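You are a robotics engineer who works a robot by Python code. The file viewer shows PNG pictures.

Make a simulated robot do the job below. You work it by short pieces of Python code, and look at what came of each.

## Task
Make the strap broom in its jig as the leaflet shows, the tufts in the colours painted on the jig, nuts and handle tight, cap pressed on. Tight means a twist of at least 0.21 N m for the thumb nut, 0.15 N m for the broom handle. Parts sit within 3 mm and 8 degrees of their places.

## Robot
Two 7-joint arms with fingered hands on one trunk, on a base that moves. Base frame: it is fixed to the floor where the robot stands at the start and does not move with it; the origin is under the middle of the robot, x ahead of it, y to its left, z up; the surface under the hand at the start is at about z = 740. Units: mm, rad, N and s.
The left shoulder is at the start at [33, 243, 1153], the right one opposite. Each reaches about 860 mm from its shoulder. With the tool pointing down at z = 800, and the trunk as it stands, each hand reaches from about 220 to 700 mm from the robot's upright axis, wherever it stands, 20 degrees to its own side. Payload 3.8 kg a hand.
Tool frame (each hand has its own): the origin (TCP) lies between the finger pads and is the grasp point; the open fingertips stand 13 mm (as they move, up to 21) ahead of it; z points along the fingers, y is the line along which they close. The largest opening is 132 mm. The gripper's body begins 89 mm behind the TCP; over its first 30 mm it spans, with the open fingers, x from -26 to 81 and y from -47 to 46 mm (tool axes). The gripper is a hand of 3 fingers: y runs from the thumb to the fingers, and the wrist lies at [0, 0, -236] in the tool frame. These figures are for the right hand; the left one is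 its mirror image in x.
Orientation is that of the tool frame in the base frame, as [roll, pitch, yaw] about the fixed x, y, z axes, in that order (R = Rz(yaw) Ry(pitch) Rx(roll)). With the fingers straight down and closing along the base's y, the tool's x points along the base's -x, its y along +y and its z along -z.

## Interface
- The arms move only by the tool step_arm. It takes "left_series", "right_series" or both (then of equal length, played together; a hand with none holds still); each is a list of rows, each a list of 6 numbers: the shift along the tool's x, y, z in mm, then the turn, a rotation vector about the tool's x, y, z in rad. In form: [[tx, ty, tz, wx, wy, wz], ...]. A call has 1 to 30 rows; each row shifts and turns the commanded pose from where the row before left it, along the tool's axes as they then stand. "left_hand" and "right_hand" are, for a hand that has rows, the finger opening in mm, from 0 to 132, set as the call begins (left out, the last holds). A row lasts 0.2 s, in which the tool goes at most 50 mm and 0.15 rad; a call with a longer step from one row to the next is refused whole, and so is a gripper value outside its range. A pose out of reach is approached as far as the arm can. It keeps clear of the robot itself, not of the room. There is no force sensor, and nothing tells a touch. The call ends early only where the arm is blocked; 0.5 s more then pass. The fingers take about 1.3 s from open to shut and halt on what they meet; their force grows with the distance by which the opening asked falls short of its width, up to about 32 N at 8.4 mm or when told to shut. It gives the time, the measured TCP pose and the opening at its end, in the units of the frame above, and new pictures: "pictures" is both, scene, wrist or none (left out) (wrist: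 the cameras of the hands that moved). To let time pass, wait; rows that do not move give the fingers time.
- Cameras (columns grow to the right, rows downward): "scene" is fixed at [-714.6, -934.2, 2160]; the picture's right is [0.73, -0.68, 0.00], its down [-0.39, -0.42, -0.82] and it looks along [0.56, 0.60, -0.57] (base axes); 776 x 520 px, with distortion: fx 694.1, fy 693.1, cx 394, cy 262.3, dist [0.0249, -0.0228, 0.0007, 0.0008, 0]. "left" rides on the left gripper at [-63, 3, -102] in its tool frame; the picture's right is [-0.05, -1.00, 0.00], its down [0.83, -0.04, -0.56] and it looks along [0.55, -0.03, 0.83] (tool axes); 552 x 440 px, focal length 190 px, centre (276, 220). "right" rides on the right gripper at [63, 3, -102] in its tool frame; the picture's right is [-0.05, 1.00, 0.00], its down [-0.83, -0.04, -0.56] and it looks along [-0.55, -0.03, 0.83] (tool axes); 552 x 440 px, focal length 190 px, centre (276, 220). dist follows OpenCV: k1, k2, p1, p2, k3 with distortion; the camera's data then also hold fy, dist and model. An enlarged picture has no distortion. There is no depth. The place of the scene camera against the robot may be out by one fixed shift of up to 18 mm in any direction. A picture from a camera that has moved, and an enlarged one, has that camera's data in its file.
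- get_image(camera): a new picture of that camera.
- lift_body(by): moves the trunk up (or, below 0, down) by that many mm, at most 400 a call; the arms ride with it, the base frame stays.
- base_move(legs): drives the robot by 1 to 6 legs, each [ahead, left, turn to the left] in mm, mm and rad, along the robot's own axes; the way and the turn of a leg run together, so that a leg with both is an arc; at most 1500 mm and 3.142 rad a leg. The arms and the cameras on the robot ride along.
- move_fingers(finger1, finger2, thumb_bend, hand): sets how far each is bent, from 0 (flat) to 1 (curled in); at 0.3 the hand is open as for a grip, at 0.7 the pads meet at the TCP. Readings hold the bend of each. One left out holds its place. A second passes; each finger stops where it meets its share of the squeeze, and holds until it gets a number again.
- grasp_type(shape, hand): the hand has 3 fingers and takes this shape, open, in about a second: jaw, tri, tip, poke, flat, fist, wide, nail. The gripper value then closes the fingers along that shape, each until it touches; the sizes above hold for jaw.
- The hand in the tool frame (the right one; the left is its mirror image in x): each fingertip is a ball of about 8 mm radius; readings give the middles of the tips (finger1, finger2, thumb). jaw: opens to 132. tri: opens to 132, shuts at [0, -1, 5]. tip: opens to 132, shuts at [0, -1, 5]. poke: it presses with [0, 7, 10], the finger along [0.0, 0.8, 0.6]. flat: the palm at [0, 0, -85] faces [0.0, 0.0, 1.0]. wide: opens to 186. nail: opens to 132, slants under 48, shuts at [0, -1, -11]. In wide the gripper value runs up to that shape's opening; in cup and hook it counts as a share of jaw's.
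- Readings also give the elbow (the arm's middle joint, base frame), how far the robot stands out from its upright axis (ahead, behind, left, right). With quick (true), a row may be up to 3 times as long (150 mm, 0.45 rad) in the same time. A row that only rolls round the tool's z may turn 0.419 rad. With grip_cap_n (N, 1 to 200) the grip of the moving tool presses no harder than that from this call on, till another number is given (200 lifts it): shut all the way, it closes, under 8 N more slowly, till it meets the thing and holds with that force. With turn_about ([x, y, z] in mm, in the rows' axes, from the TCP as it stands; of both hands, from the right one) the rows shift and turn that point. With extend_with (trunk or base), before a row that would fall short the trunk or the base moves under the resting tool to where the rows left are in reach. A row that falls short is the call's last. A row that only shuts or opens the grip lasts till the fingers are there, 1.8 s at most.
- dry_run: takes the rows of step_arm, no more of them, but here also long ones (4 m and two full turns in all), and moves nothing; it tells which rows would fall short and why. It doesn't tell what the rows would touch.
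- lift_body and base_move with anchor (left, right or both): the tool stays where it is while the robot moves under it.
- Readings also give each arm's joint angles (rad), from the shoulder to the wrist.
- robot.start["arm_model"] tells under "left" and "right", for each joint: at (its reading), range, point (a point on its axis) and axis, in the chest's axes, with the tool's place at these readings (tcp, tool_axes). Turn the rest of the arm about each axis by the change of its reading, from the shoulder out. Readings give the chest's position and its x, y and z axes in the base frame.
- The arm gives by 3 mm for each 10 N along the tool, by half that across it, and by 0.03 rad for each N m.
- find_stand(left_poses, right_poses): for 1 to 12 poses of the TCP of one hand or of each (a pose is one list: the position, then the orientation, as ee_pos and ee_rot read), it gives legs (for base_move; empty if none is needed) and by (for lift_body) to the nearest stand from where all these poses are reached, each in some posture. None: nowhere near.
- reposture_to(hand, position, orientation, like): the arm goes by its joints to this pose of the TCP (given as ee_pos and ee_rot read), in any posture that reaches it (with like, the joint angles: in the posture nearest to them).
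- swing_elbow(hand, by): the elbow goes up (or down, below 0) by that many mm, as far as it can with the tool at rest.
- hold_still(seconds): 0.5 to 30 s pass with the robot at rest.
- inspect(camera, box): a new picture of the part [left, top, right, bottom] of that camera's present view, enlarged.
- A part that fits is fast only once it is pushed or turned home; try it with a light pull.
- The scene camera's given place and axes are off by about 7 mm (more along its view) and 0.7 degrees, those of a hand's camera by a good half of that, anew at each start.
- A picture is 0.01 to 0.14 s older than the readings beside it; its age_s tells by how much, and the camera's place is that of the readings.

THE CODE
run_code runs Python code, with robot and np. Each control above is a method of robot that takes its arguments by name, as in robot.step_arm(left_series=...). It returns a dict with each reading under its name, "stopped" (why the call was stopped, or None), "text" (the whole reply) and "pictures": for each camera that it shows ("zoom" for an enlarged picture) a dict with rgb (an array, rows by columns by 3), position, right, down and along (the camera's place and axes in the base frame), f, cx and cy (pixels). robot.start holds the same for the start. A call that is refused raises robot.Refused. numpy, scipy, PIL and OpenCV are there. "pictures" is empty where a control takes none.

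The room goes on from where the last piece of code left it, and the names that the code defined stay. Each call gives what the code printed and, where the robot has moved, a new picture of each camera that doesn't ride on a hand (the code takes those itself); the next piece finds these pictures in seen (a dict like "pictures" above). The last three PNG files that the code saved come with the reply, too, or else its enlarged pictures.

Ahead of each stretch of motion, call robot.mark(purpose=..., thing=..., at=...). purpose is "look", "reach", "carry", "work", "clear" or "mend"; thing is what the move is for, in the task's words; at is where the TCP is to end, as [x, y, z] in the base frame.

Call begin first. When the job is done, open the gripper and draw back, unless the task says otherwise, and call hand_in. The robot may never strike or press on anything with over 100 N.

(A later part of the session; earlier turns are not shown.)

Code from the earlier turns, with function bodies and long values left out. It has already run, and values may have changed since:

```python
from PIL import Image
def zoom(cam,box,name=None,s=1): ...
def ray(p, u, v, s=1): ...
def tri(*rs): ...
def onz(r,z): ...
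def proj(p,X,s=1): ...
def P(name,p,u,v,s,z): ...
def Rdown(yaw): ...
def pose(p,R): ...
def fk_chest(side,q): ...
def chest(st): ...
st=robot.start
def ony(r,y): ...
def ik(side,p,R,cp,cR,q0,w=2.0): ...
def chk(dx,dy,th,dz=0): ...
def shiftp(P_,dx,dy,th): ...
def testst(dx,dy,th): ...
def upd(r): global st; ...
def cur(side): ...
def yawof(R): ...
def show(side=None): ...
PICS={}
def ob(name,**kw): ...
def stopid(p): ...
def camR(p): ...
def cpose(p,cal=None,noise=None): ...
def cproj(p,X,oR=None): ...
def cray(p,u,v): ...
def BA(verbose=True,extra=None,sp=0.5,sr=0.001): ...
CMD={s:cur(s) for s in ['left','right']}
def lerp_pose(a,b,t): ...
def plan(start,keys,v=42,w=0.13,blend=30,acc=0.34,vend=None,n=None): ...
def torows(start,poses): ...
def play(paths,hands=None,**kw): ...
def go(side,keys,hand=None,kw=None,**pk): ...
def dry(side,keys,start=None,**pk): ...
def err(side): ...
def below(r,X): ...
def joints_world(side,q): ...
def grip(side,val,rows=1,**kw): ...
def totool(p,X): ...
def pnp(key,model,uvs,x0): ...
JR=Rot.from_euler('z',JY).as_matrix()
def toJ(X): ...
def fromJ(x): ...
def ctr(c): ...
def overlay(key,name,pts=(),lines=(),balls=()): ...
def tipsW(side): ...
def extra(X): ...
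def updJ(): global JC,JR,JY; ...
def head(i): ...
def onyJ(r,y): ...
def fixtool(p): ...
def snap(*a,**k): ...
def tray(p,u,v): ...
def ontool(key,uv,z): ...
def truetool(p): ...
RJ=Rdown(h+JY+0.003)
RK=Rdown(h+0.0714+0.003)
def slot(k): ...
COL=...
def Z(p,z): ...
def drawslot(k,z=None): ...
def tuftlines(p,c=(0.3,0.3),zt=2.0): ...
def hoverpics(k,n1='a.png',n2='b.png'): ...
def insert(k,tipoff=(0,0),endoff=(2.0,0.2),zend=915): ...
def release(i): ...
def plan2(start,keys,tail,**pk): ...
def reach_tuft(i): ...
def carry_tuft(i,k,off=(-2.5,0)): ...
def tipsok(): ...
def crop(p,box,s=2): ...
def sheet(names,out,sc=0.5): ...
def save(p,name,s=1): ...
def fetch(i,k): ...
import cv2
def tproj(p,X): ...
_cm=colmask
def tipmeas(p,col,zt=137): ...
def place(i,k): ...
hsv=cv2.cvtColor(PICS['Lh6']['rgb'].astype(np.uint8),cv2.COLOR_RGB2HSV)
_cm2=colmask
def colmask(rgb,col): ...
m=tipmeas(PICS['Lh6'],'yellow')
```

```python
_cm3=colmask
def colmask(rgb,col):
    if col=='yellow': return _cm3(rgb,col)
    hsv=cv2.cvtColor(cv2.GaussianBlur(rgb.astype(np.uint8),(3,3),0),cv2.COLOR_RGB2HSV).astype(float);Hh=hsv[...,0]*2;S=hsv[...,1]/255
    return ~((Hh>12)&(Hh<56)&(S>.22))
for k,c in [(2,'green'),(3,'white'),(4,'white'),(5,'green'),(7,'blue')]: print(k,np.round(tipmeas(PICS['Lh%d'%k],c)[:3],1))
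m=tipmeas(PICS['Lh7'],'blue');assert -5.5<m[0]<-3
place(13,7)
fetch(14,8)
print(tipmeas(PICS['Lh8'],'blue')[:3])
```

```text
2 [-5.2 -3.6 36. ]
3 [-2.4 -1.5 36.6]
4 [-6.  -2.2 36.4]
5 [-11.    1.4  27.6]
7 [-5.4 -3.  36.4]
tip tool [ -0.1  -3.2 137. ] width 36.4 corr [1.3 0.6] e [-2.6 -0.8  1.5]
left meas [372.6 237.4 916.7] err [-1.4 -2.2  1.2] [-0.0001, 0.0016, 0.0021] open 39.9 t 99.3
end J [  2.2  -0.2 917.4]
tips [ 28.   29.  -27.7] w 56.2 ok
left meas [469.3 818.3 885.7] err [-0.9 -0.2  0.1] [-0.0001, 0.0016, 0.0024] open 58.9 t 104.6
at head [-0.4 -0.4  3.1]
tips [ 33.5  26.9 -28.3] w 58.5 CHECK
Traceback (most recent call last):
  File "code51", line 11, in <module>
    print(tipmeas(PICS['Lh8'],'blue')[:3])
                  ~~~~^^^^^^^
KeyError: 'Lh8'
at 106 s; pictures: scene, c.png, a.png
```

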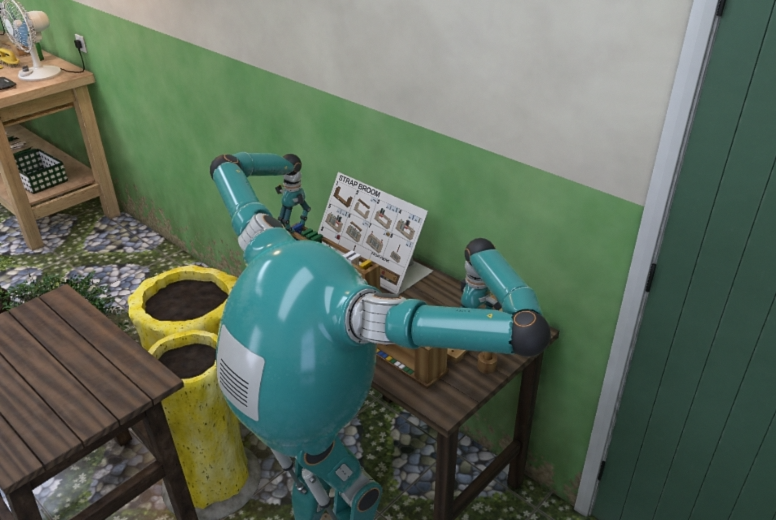

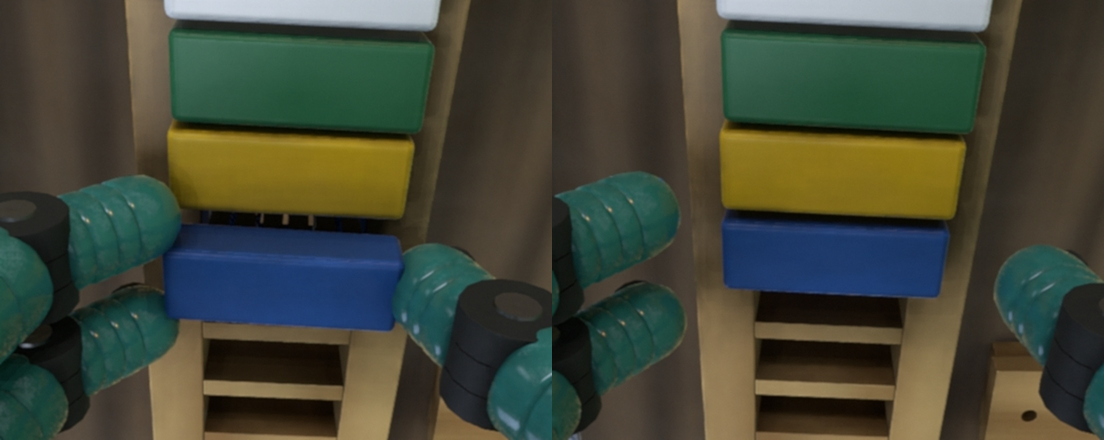

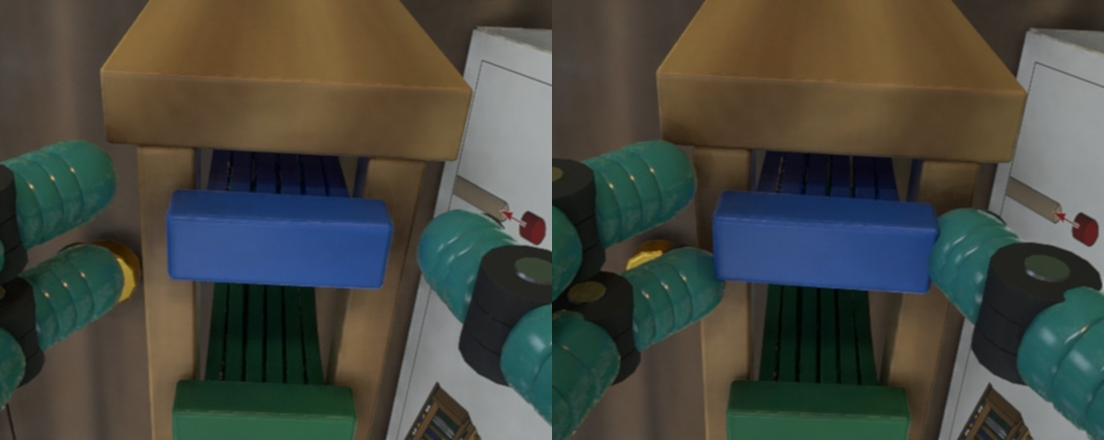

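```python
robot.mark(purpose='carry',thing='blue tuft',at=list(Z(slot(8),914)))
p0=CMD['left'][0]
play({'left':[(p0+[0,0,2],RK),(p0+[0,0,5],RK),(p0+[0,0,9],RK),(p0+[0,0,14],RK)]});err('left');tipsok()
snap('left',[200,120,360,260],'tmp/2.jpg');sheet(['tmp/2.jpg'],'a.png',.7)
```

```text
left meas [467.6 816.9 898.2] err [-2.6 -1.6 -1.4] [-0.002, 0.0004, 0.0014] open 39.6 t 107.4
tips [ 27.5  26.9 -28.3] w 55.5 ok
at 107 s; pictures: scene, a.png
```

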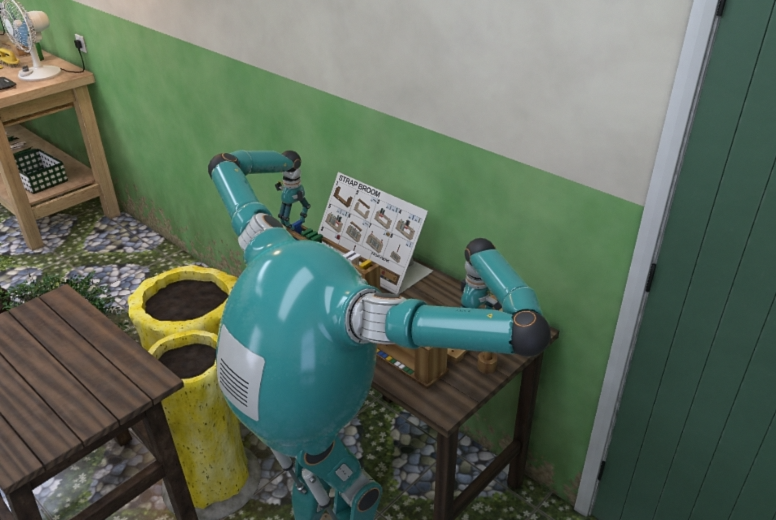

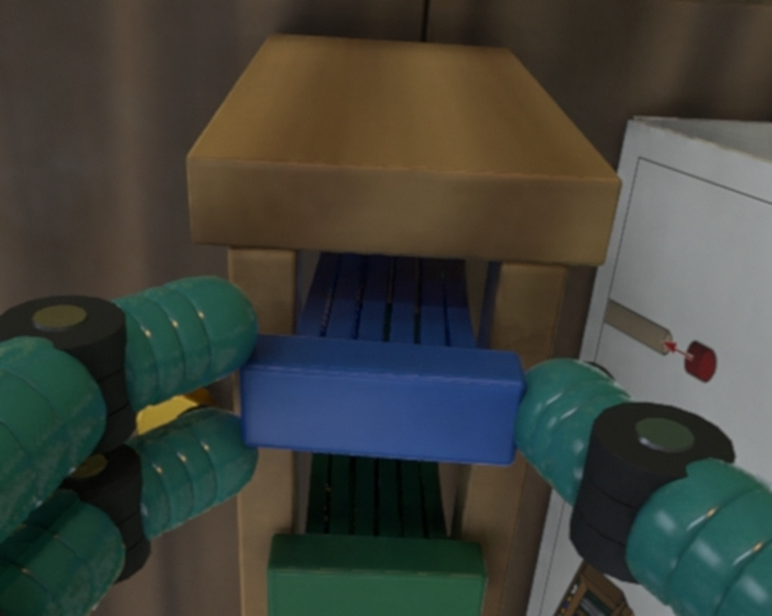

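```python
def hover(i,k):
    err('left');tipsok();hoverpics(k,'tmp/3.jpg','tmp/4.jpg');sheet(['tmp/3.jpg','tmp/4.jpg'],'b.png',.65);print(np.round(tipmeas(PICS['Lh%d'%k],COL[i])[:3],1))
carry_tuft(14,8,off=(-1.5,0.5));hover(14,8)
```

```text
left meas [ 368.   221.6 1045.2] err [-3.6 -0.2 -0.8] [-0.0002, 0.0026, 0.0011] open 40.0 t 112.1
tips [ 27.5  26.9 -28.3] w 55.5 ok
cam tool J [  -4.1   -6.2 1046.1] cmd J [  -1.1   -7.3 1046. ]
[-2.4 -5.1 36.6]
at 112 s; pictures: scene, b.png
```

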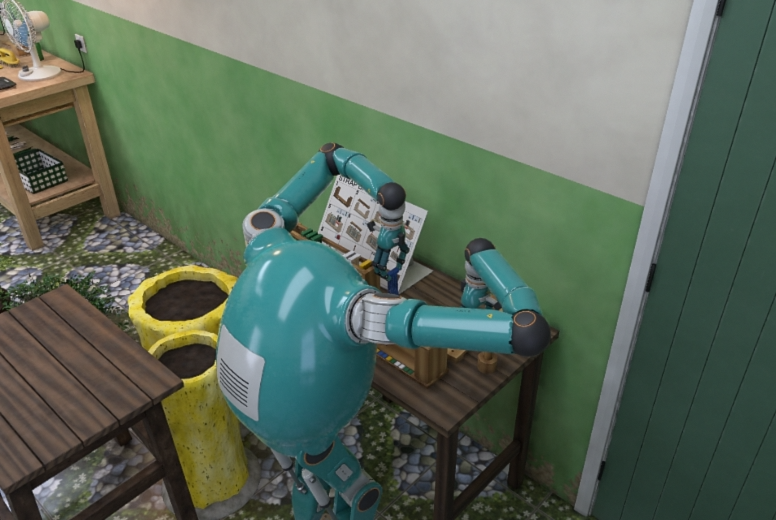

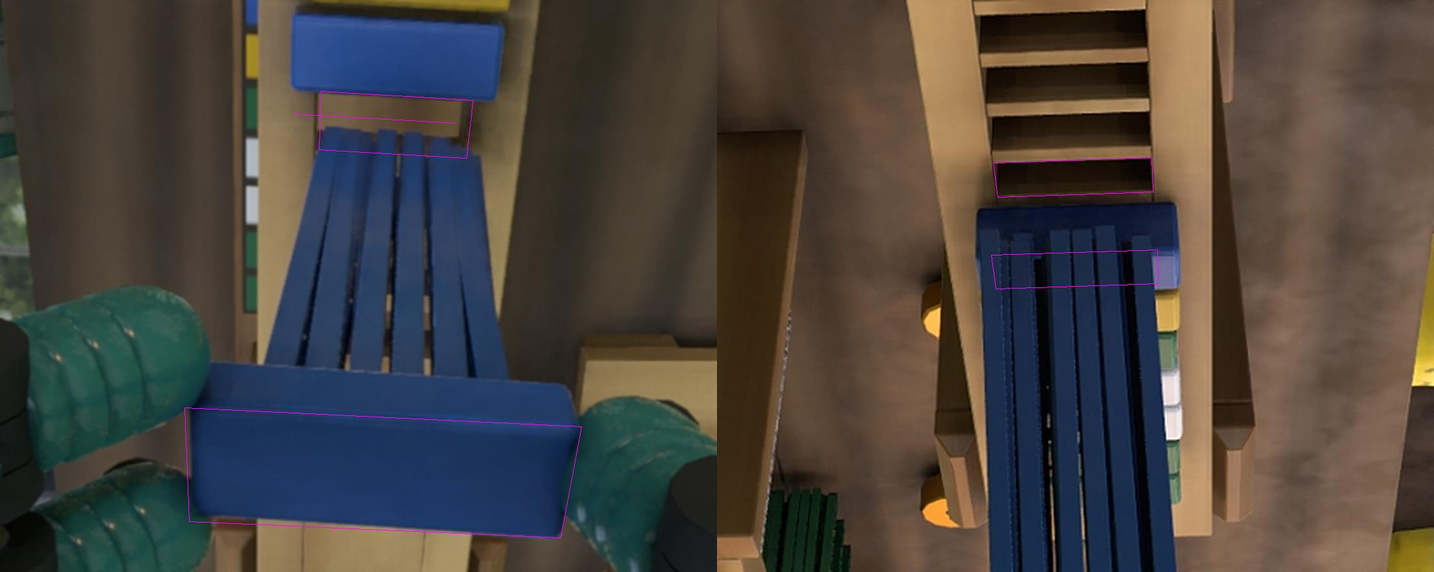

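```python
place(14,8)
def fetch(i,k,gentle=False):
    reach_tuft(i);err('left')
    a=snap('left',[200,150,360,260],'tmp/1.jpg');print('at head',a['tp']-head(i))
    grip('left',39,grip_cap_n=12)
    b=snap('left',[200,150,360,260],'tmp/2.jpg');sheet(['tmp/1.jpg','tmp/2.jpg'],'a.png')
    if not tipsok():
        if not gentle: return False
        robot.mark(purpose='carry',thing=COL[i]+' tuft',at=list(Z(slot(k),914)))
        p0=CMD['left'][0];play({'left':[(p0+[0,0,z],RK) for z in (2,5,9,14)]})
        if not tipsok(): return False
    carry_tuft(i,k,off=(-1.5,0.5));hover(i,k);return True
OFFK=np.array([0.0,0.9,0])
fetch(1,9,gentle=True)
```

```text
tip tool [  2.9  -5.3 137. ] width 36.6 corr [-1.5  1.7] e [-3.2  0.7 -0.2]
tip tool [  2.9  -5.3 137. ] width 36.6 corr [-0.5  1. ] e [-1.7 -0.3 -0.2]
left meas [372.4 221.2 913.9] err [-2.6 -1.1 -1.6] [-0.0022, 0.0024, 0.0011] open 40.2 t 115.5
end J [ -0.7  -0.3 914.3]
tips [ 27.5  26.9 -30.1] w 57.3 ok
left meas [493.4 480.5 883.5] err [-1.1 -0.3 -2.1] [-0.0022, 0.0024, 0.0014] open 59.5 t 119.6
at head [-2.1  1.4  0.2]
tips [ 28.4  28.3 -28.7] w 57.0 ok
left meas [ 370.1  202.2 1045.5] err [-2.7 -2.6 -0.5] [-0.0002, 0.0026, 0.0011] open 40.5 t 124.2
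tips [ 27.3  30.  -28.1] w 56.8 CHECK
cam tool J [  -4.5  -25.6 1044.9] cmd J [  -1.1  -24.3 1046. ]
[ -3.8 -11.6  24. ]
at 124 s; pictures: scene, c.png, a.png, b.png
```

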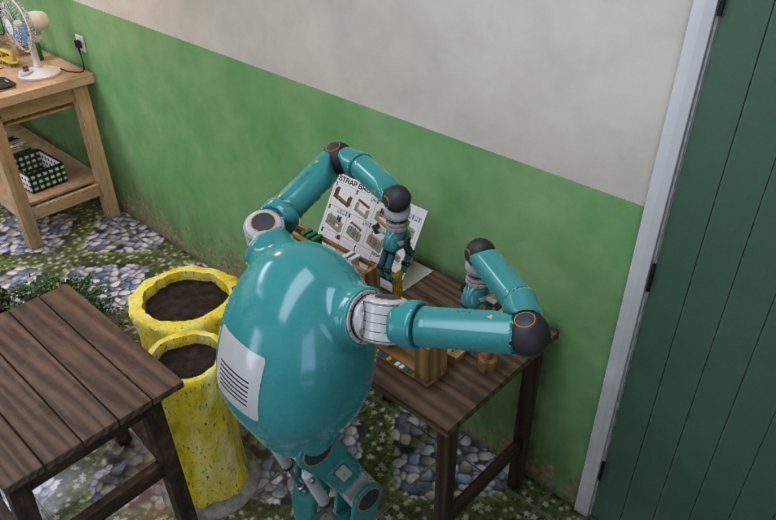

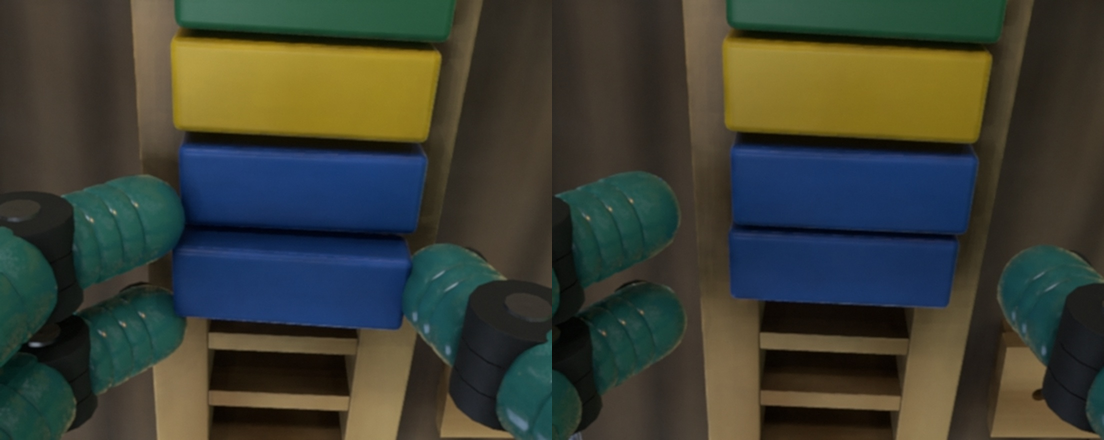

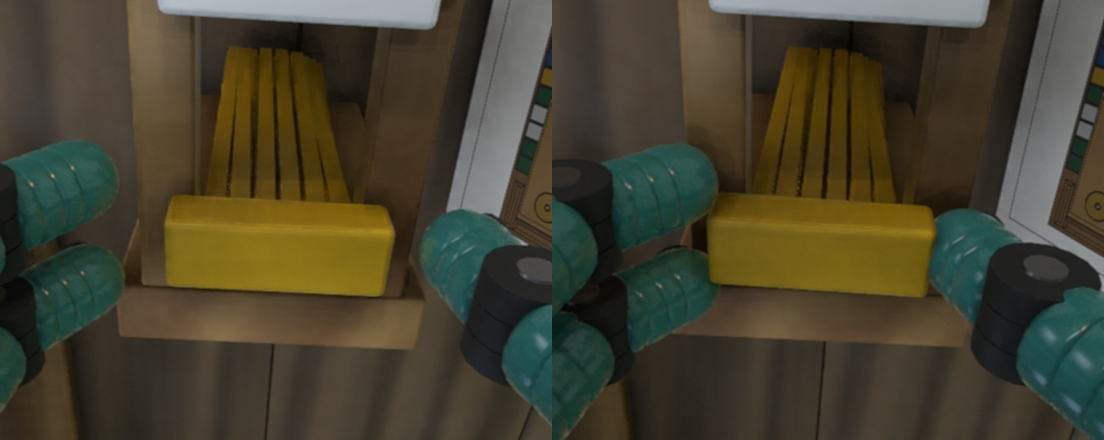

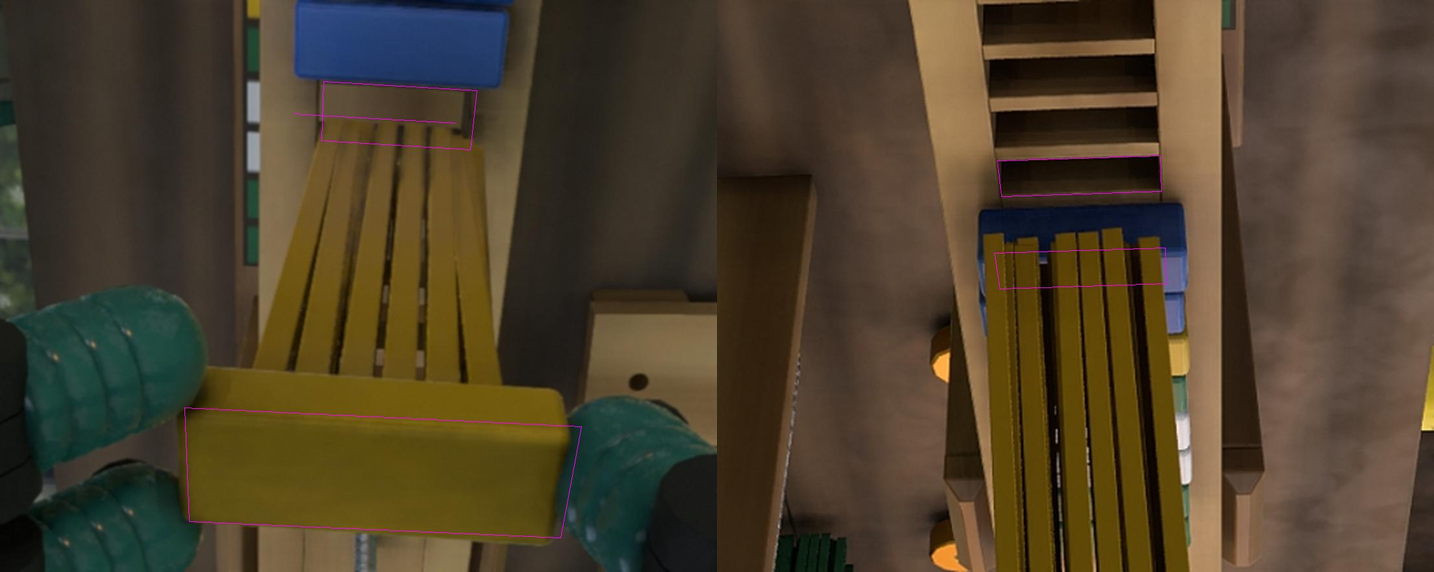

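```python
def tipsok():
    t=np.array(st['left_fingertips']);w=(t[0,1]+t[1,1])/2-t[2,1]
    ok=abs(t[0,1]-t[1,1])<3.6 and 53.5<w<60
    print('tips',t[:,1],'w %.1f'%w,'ok' if ok else 'CHECK');return ok
def place(i,k,man=None):
    p=PICS['Lh%d'%k];sJ=toJ(slot(k))
    x0,yc,wd=man or tipmeas(p,COL[i])[:3];tip=np.array([x0+5.3,yc-0.2,137]);assert 32<wd<40,(x0,yc,wd)
    for it in range(3):
        tp=0.6*p['tp']+0.4*cur('left')[0];tJ=toJ(tp+p['tR']@tip);e=toJ(tp)-toJ(CMD['left'][0])
        ef=np.clip(e[:2],-2,2)+0.4*(e[:2]-np.clip(e[:2],-2,2))
        d=(sJ-tJ)[:2]+(e[:2]-ef);print('tip tool',tip,'corr',d,'e',e)
        assert np.abs(d).max()<8
        if np.abs(d).max()<4.5 and np.abs(e[:2]).max()<3.8: break
        a=CMD['left'][0]+JR@np.array([d[0],d[1],0]);z0=CMD['left'][0][2];z1=max(z0-8,1036)
        play({'left':[(Z(CMD['left'][0]*.4+a*.6,z0*.75+z1*.25),RJ),(Z(a,z0*.3+z1*.7),RJ),(Z(a,z1),RJ)]})
        p=snap('left',[215,135,335,231])
    p0=CMD['left'][0];a=p0+JR@np.array([d[0],d[1],0]);b=slot(k)+JR@np.array([1.0-0.7*ef[0],0.6-0.6*ef[1],0])
    go('left',[(Z(a,min(1037,p0[2]-3)),RJ),(Z(a,1022),RJ),(Z(b,915.5),RJ)],blend=[4,10],v=30,acc=.3 if p0[2]>1042 else .17,vend=7);err('left')
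    a=snap('left',[200,135,350,255],'tmp/5.jpg');print('end J',toJ(a['tp'])-sJ)
    assert a['tp'][2]<919 and tipsok()
    release(i)
    snap('left',[200,135,350,255],'tmp/6.jpg');sheet(['tmp/5.jpg','tmp/6.jpg'],'c.png')
place(1,9,man=(-3.8,-5.2,36))
OFFK=np.array([0.6,0.7,0]);ZG=886
fetch(10,10)
```

```text
tip tool [  1.5  -5.4 137. ] corr [-1.2  2.8] e [-3.2 -1.7 -0.8]
left meas [372.6 204.7 916. ] err [-4.4 -1.6  0.5] [-0.0002, 0.0026, 0.0011] open 40.5 t 126.1
end J [  0.   -0.2 916.1]
tips [ 27.3  28.6 -28.1] w 56.1 ok
left meas [476.8 713.7 885.2] err [-1.9 -0.9 -0.8] [-0.0022, 0.0024, 0.0014] open 59.6 t 131.2
at head [-0.2 -0.3  3.3]
tips [ 29.9  28.4 -28.6] w 57.8 ok
left meas [ 371.5  187.8 1045. ] err [-2.5 -0.1 -1. ] [-0.0002, 0.0026, 0.0011] open 38.9 t 137.2
tips [ 27.7  28.4 -28.6] w 56.6 ok
cam tool J [  -4.6  -40.9 1045.8] cmd J [  -1.1  -41.3 1046. ]
[-2.  -1.4 36. ]
at 137 s; pictures: scene, c.png, a.png, b.png
```

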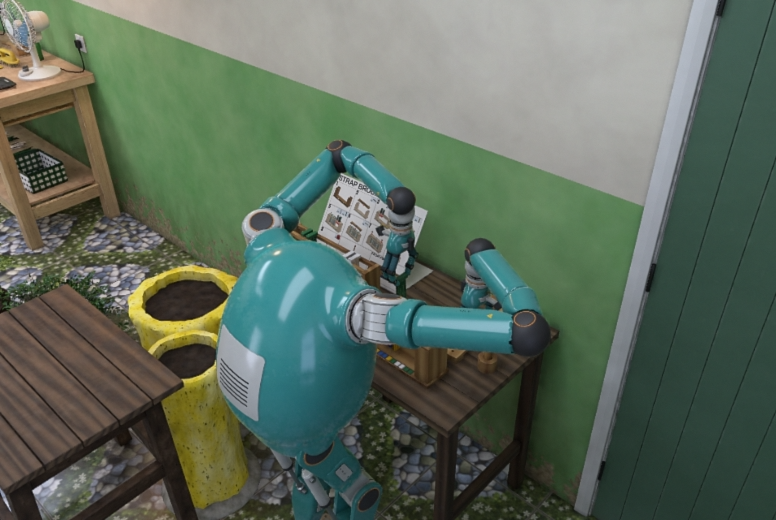

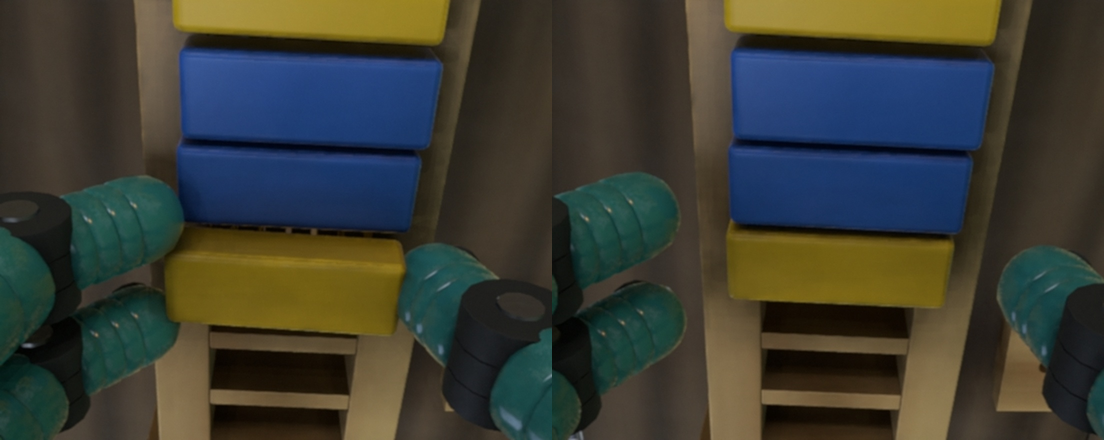

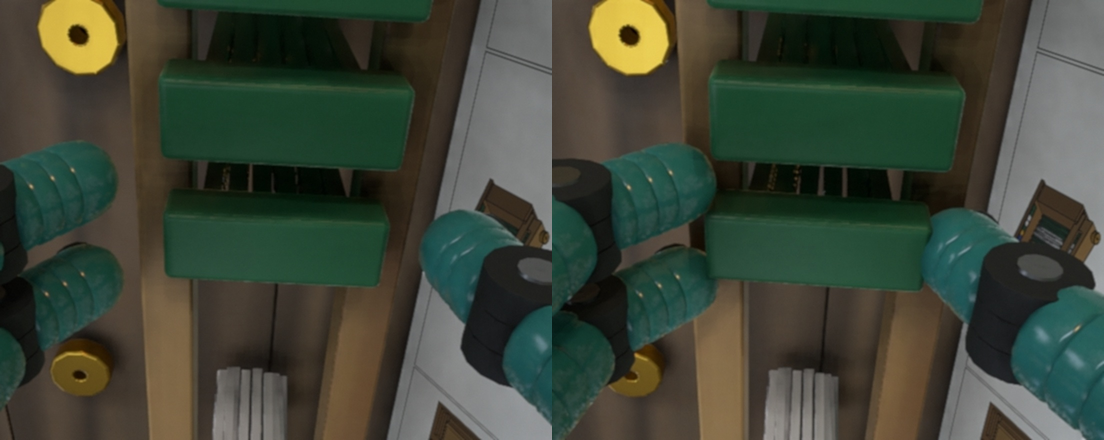

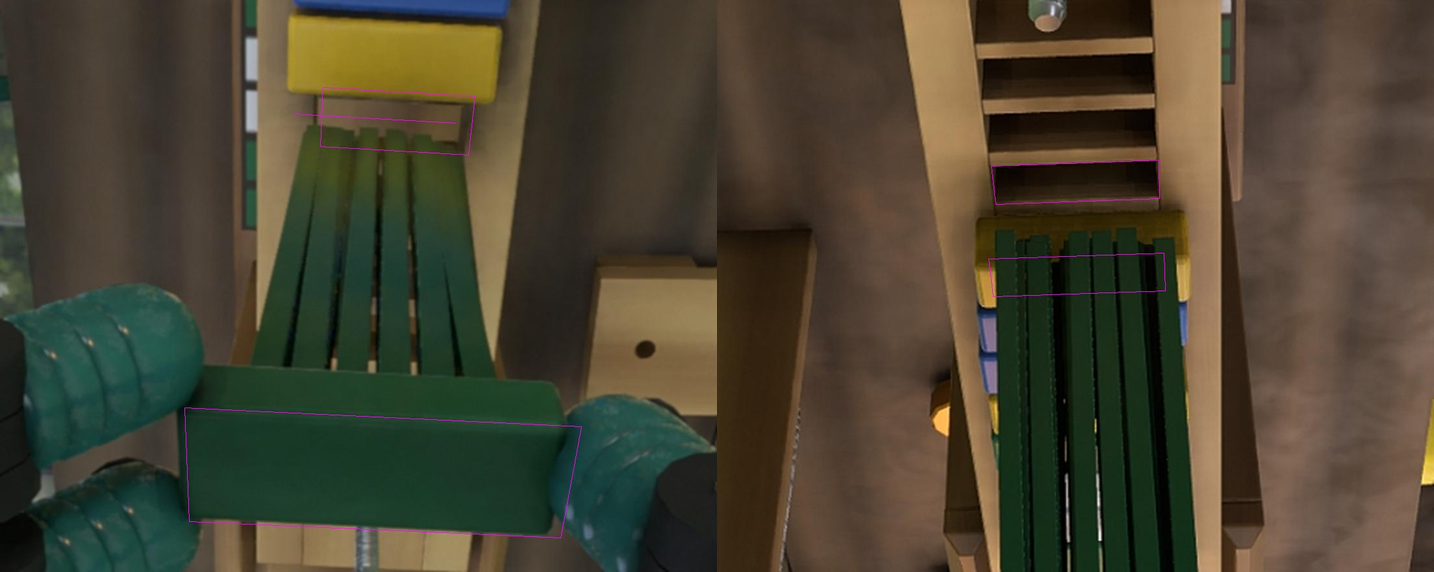

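```python
place(10,10)
def fetch(i,k):
    reach_tuft(i);err('left')
    a=snap('left',[200,150,360,260],'tmp/1.jpg');print('at head',a['tp']-head(i))
    grip('left',39,grip_cap_n=12)
    b=snap('left',[200,150,360,260],'tmp/2.jpg')
    if not tipsok(): sheet(['tmp/1.jpg','tmp/2.jpg'],'a.png');return False
    carry_tuft(i,k,off=(-0.3,1.5));hover(i,k);return True
fetch(4,11);show('left')
```

```text
tip tool [  3.3  -1.6 137. ] corr [2.3 2.7] e [-3.1  0.3 -0.5]
left meas [376.2 186.1 913.8] err [-2.  -2.  -1.7] [-0.0002, 0.0026, 0.0011] open 40.2 t 139.1
end J [  0.1  -0.5 914.1]
tips [ 27.7  28.4 -28.9] w 56.9 ok
left meas [487.3 556.3 886.6] err [-2.3 -2.3  0.6] [-0.0022, 0.0024, -0.0006] open 59.0 t 143.3
at head [-1.2 -1.7  4.9]
tips [ 27.5  26.1 -29.4] w 56.2 ok
left meas [ 374.6  172.  1047.1] err [-1.8 -0.   1.1] [-0.0022, 0.0024, 0.0011] open 38.6 t 148.7
tips [ 26.9  26.6 -29.7] w 56.5 ok
cam tool J [  -2.2  -57.4 1045.9] cmd J [   0.1  -57.3 1046. ]
[-11.   -3.2  35.6]
left [ 374.6  172.  1047.1] yaw 1.6466 z-axis [-0.0024, -0.0022, -1.0] open 38.6 tips [[-11.8, 26.9, 6.1], [12.2, 26.6, 5.1], [0.0, -29.7, 4.5]] q [2.12, 0.65, -1.29, 2.0, -1.21, 1.5, 1.88] t 148.7
at 149 s; pictures: scene, c.png, b.png
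```

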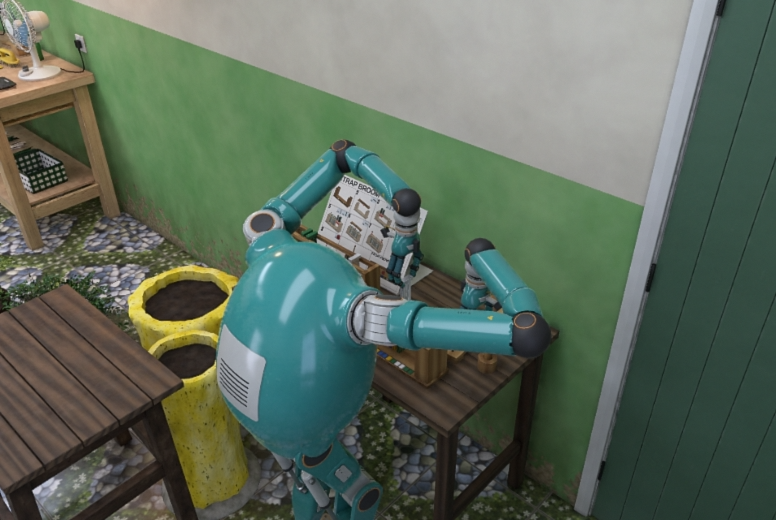

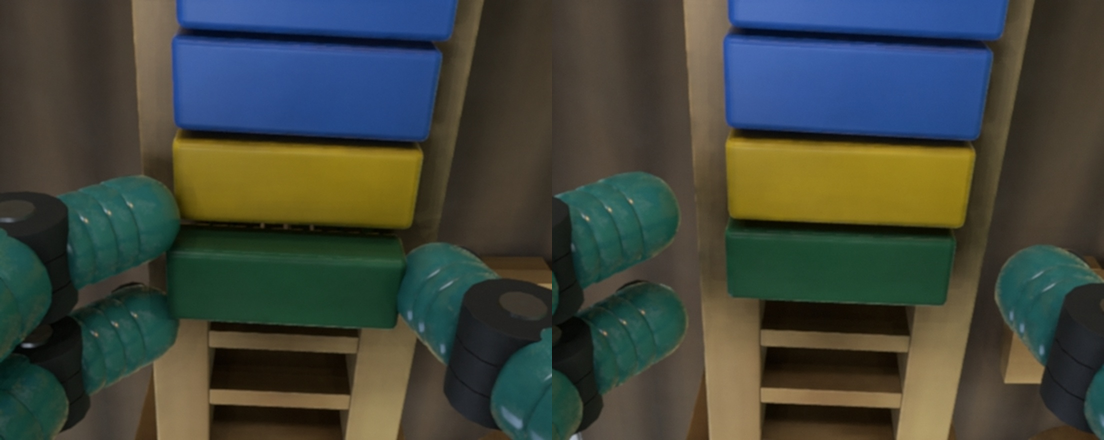

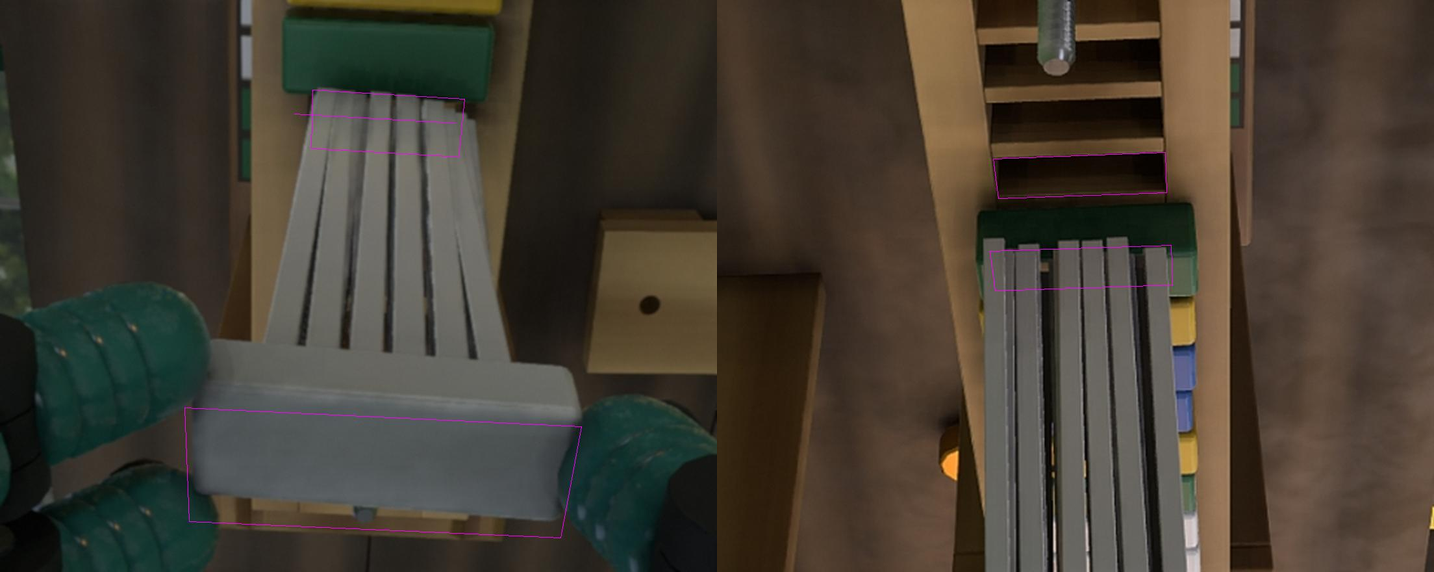

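```python
def place(i,k,man=None,hoff=(1.0,0.6),zend=915.5):
    p=PICS['Lh%d'%k];sJ=toJ(slot(k))
    x0,yc,wd=man or tipmeas(p,COL[i])[:3];tip=np.array([x0+5.3,yc-0.2,137]);assert 32<wd<40,(x0,yc,wd)
    for it in range(3):
        tp=0.6*p['tp']+0.4*cur('left')[0];tJ=toJ(tp+p['tR']@tip);e=toJ(tp)-toJ(CMD['left'][0])
        ef=np.clip(e[:2],-2,2)+0.4*(e[:2]-np.clip(e[:2],-2,2))
        d=(sJ-tJ)[:2]+(e[:2]-ef);print('tip tool',tip,'corr',d,'e',e)
        assert np.abs(d).max()<8
        if np.abs(d).max()<4.5 and np.abs(e[:2]).max()<3.8: break
        a=CMD['left'][0]+JR@np.array([d[0],d[1],0]);z0=CMD['left'][0][2];z1=max(z0-6,1038)
        play({'left':[(Z(CMD['left'][0]*.4+a*.6,z0*.85+z1*.15),RJ),(Z(a,z0*.4+z1*.6),RJ),(Z(a,z1),RJ)]})
        p=snap('left',[215,135,335,231])
    p0=CMD['left'][0];a=p0+JR@np.array([d[0],d[1],0]);b=slot(k)+JR@np.array([hoff[0]-0.8*ef[0],hoff[1]-0.6*ef[1],0])
    go('left',[(Z(a,min(1037,p0[2]-3)),RJ),(Z(a,1022),RJ),(Z(b,zend),RJ)],blend=[4,10],v=30,acc=.3 if p0[2]>1042 else .17,vend=7);err('left')
    a=snap('left',[200,135,350,255],'tmp/5.jpg');print('end J',toJ(a['tp'])-sJ)
    assert a['tp'][2]<zend+3.5 and tipsok()
    release(i)
    snap('left',[200,135,350,255],'tmp/6.jpg');sheet(['tmp/5.jpg','tmp/6.jpg'],'c.png')
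place(4,11,man=(-9.3,-3.2,36),hoff=(0.3,-1.0),zend=915.5)
OFFK=np.array([0.9,1.3,0]);ZG=885.2
fetch(3,12)
```

```text
tip tool [ -4.   -3.4 137. ] corr [-0.9 -5.5] e [-2.1 -0.   0.4]
tip tool [ -4.   -3.4 137. ] corr [-1.1  1.6] e [-1.3 -1.4  1.8]
!! off left [-4.2 -2.4 16.1] 0.033
t: 151.9
left_ee_pos: [374.0, 168.1, 931.6]
left_ee_rot: [3.115, -0.019, -1.502]
left_opening: 40.7
left_shape: jaw
left_bend: [0.59, 0.64, 0.58]
left_fingertips: [[-12.0, 25.7, 5.3], [11.9, 22.0, -0.9], [-0.3, -29.1, 4.0]]
left_joint angles: [1.95, 0.572, -1.47, 2.035, -1.452, 1.33, 1.918]
left_elbow: [432.9, 456.8, 1229.0]
right_ee_pos: [385.3, -66.6, 1001.3]
right_ee_rot: [3.14, 0.001, -1.499]
right_opening: 98.5
right_shape: jaw
right_bend: [0.4, 0.4, 0.4]
right_fingertips: [[11.3, 57.8, 5.1], [-12.1, 57.1, 4.6], [0.2, -59.4, 3.9]]
right_joint angles: [1.428, 1.627, -0.913, 2.386, 1.845, -
Traceback (most recent call last):
  File "code57", line 20, in <module>
    place(4,11,man=(-9.3,-3.2,36),hoff=(0.3,-1.0),zend=915.5)
    ~~~~~^^^^^^^^^^^^^^^^^^^^^^^^^^^^^^^^^^^^^^^^^^^^^^^^^^^^
  File "code57", line 15, in place
    go('left',[(Z(a,min(1037,p0[2]-3)),RJ),(Z(a,1022),RJ),(Z(b,zend),RJ)],blend=[4,10],v=30,acc=.3 if p0[2]>1042 else .17,vend=7);err('left')
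    ~~^^^^^^^^^^^^^^^^^^^^^^^^^^^^^^^^^^^^^^^^^^^^^^^^^^^^^^^^^^^^^^^^^^^^^^^^^^^^^^^^^^^^^^^^^^^^^^^^^^^^^^^^^^^^^^^^^^^^^^^^^^^
  File "code16", line 52, in go
    return play({side:plan(CMD[side],keys,**pk)},{side:hand},**(kw or {}))
  File "code16", line 49, in play
    if bad: raise RuntimeError('move fell short')
            ^^^^^^^^^^^^^^^^^^^^^^^^^^^^^^^^^^^^^
RuntimeError: move fell short
at 152 s; pictures: scene, 294_zoom.png
```

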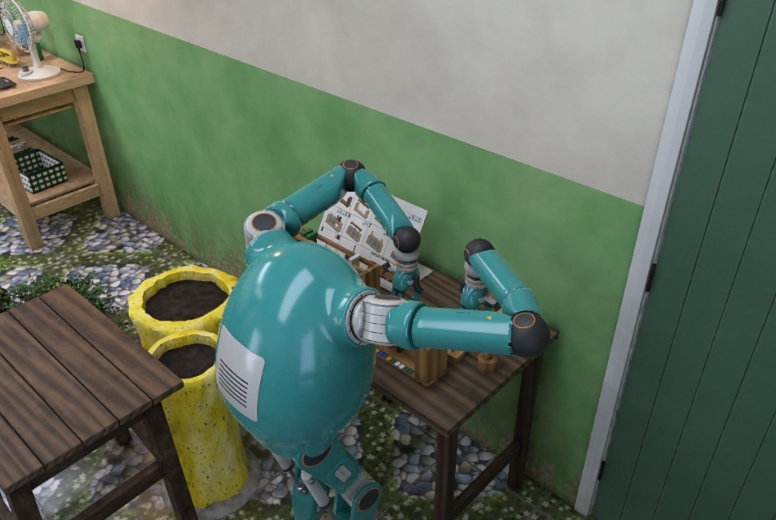

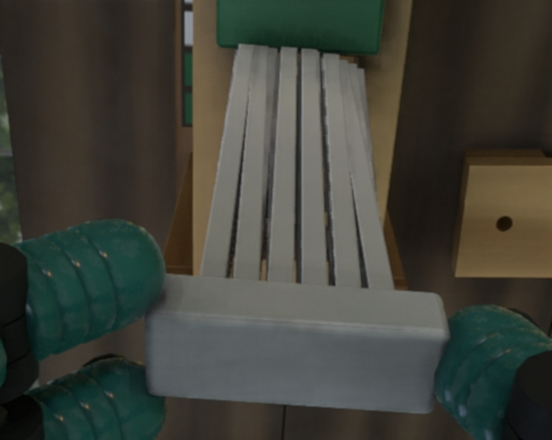

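```python
snap('left',[170,110,380,280],'a.png',key='Lx');snap('right',[215,270,345,380],'b.png',key='Rx');print(toJ(PICS['Lx']['tp']),toJ(slot(11)))
```

```text
[ -3.7 -61.6 932.9] [  0.4 -58.8   0. ]
at 152 s; pictures: a.png, b.png
```

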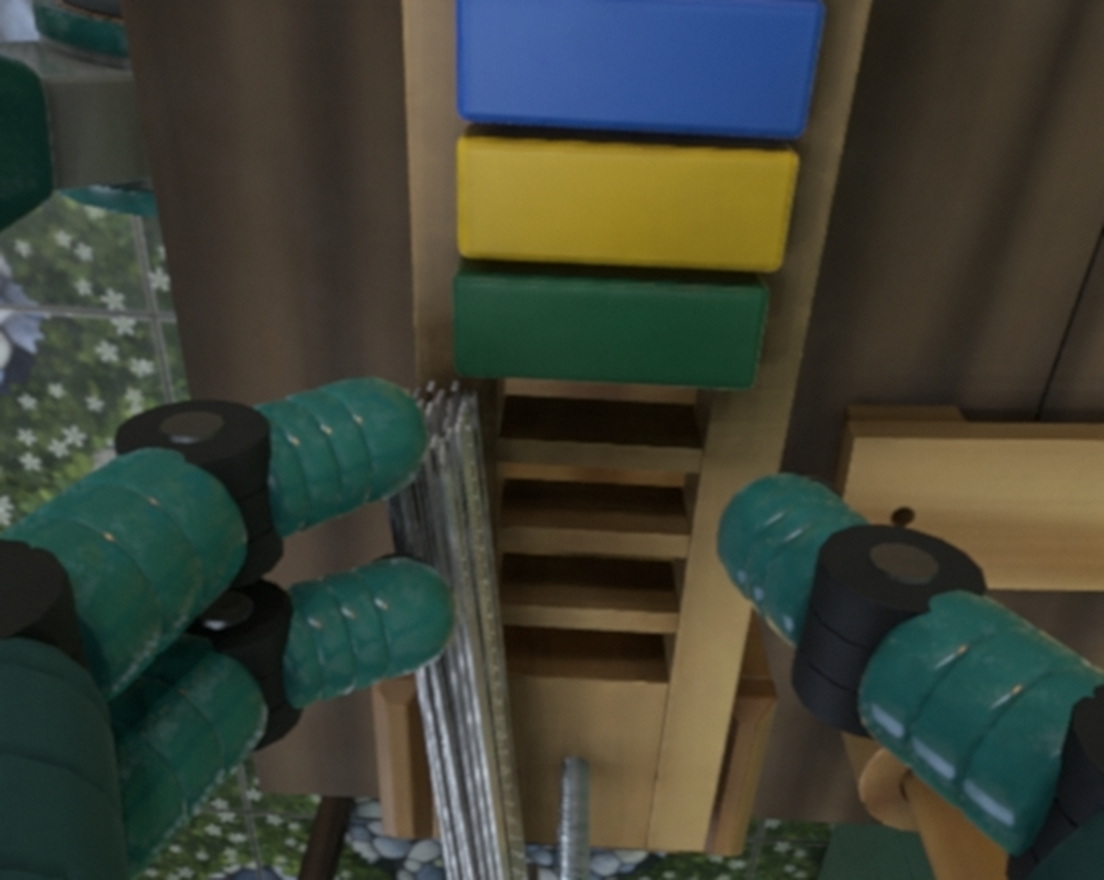

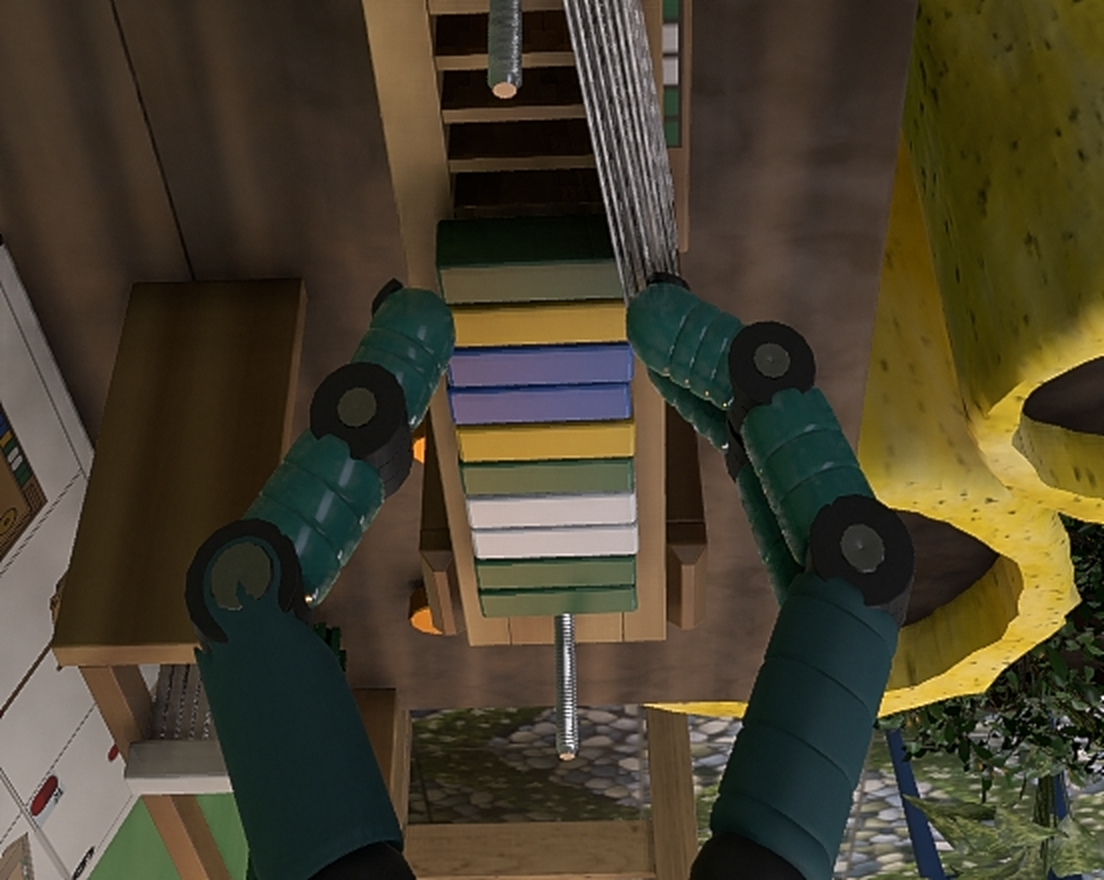

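```python
snap('right',[215,200,345,330],'a.png',key='Rx2');snap('left',[190,200,350,370],'b.png',key='Lx2');snap('scene',[380,255,480,375],'c.png',s=1.5,key='Sx')
for t in tipsW('left'): print(toJ(t))
```

```text
[-28.3 -49.  926.8]
[-24.5 -72.8 933.3]
[ 26.4 -60.9 926.8]
at 152 s; pictures: a.png, b.png, c.png
```

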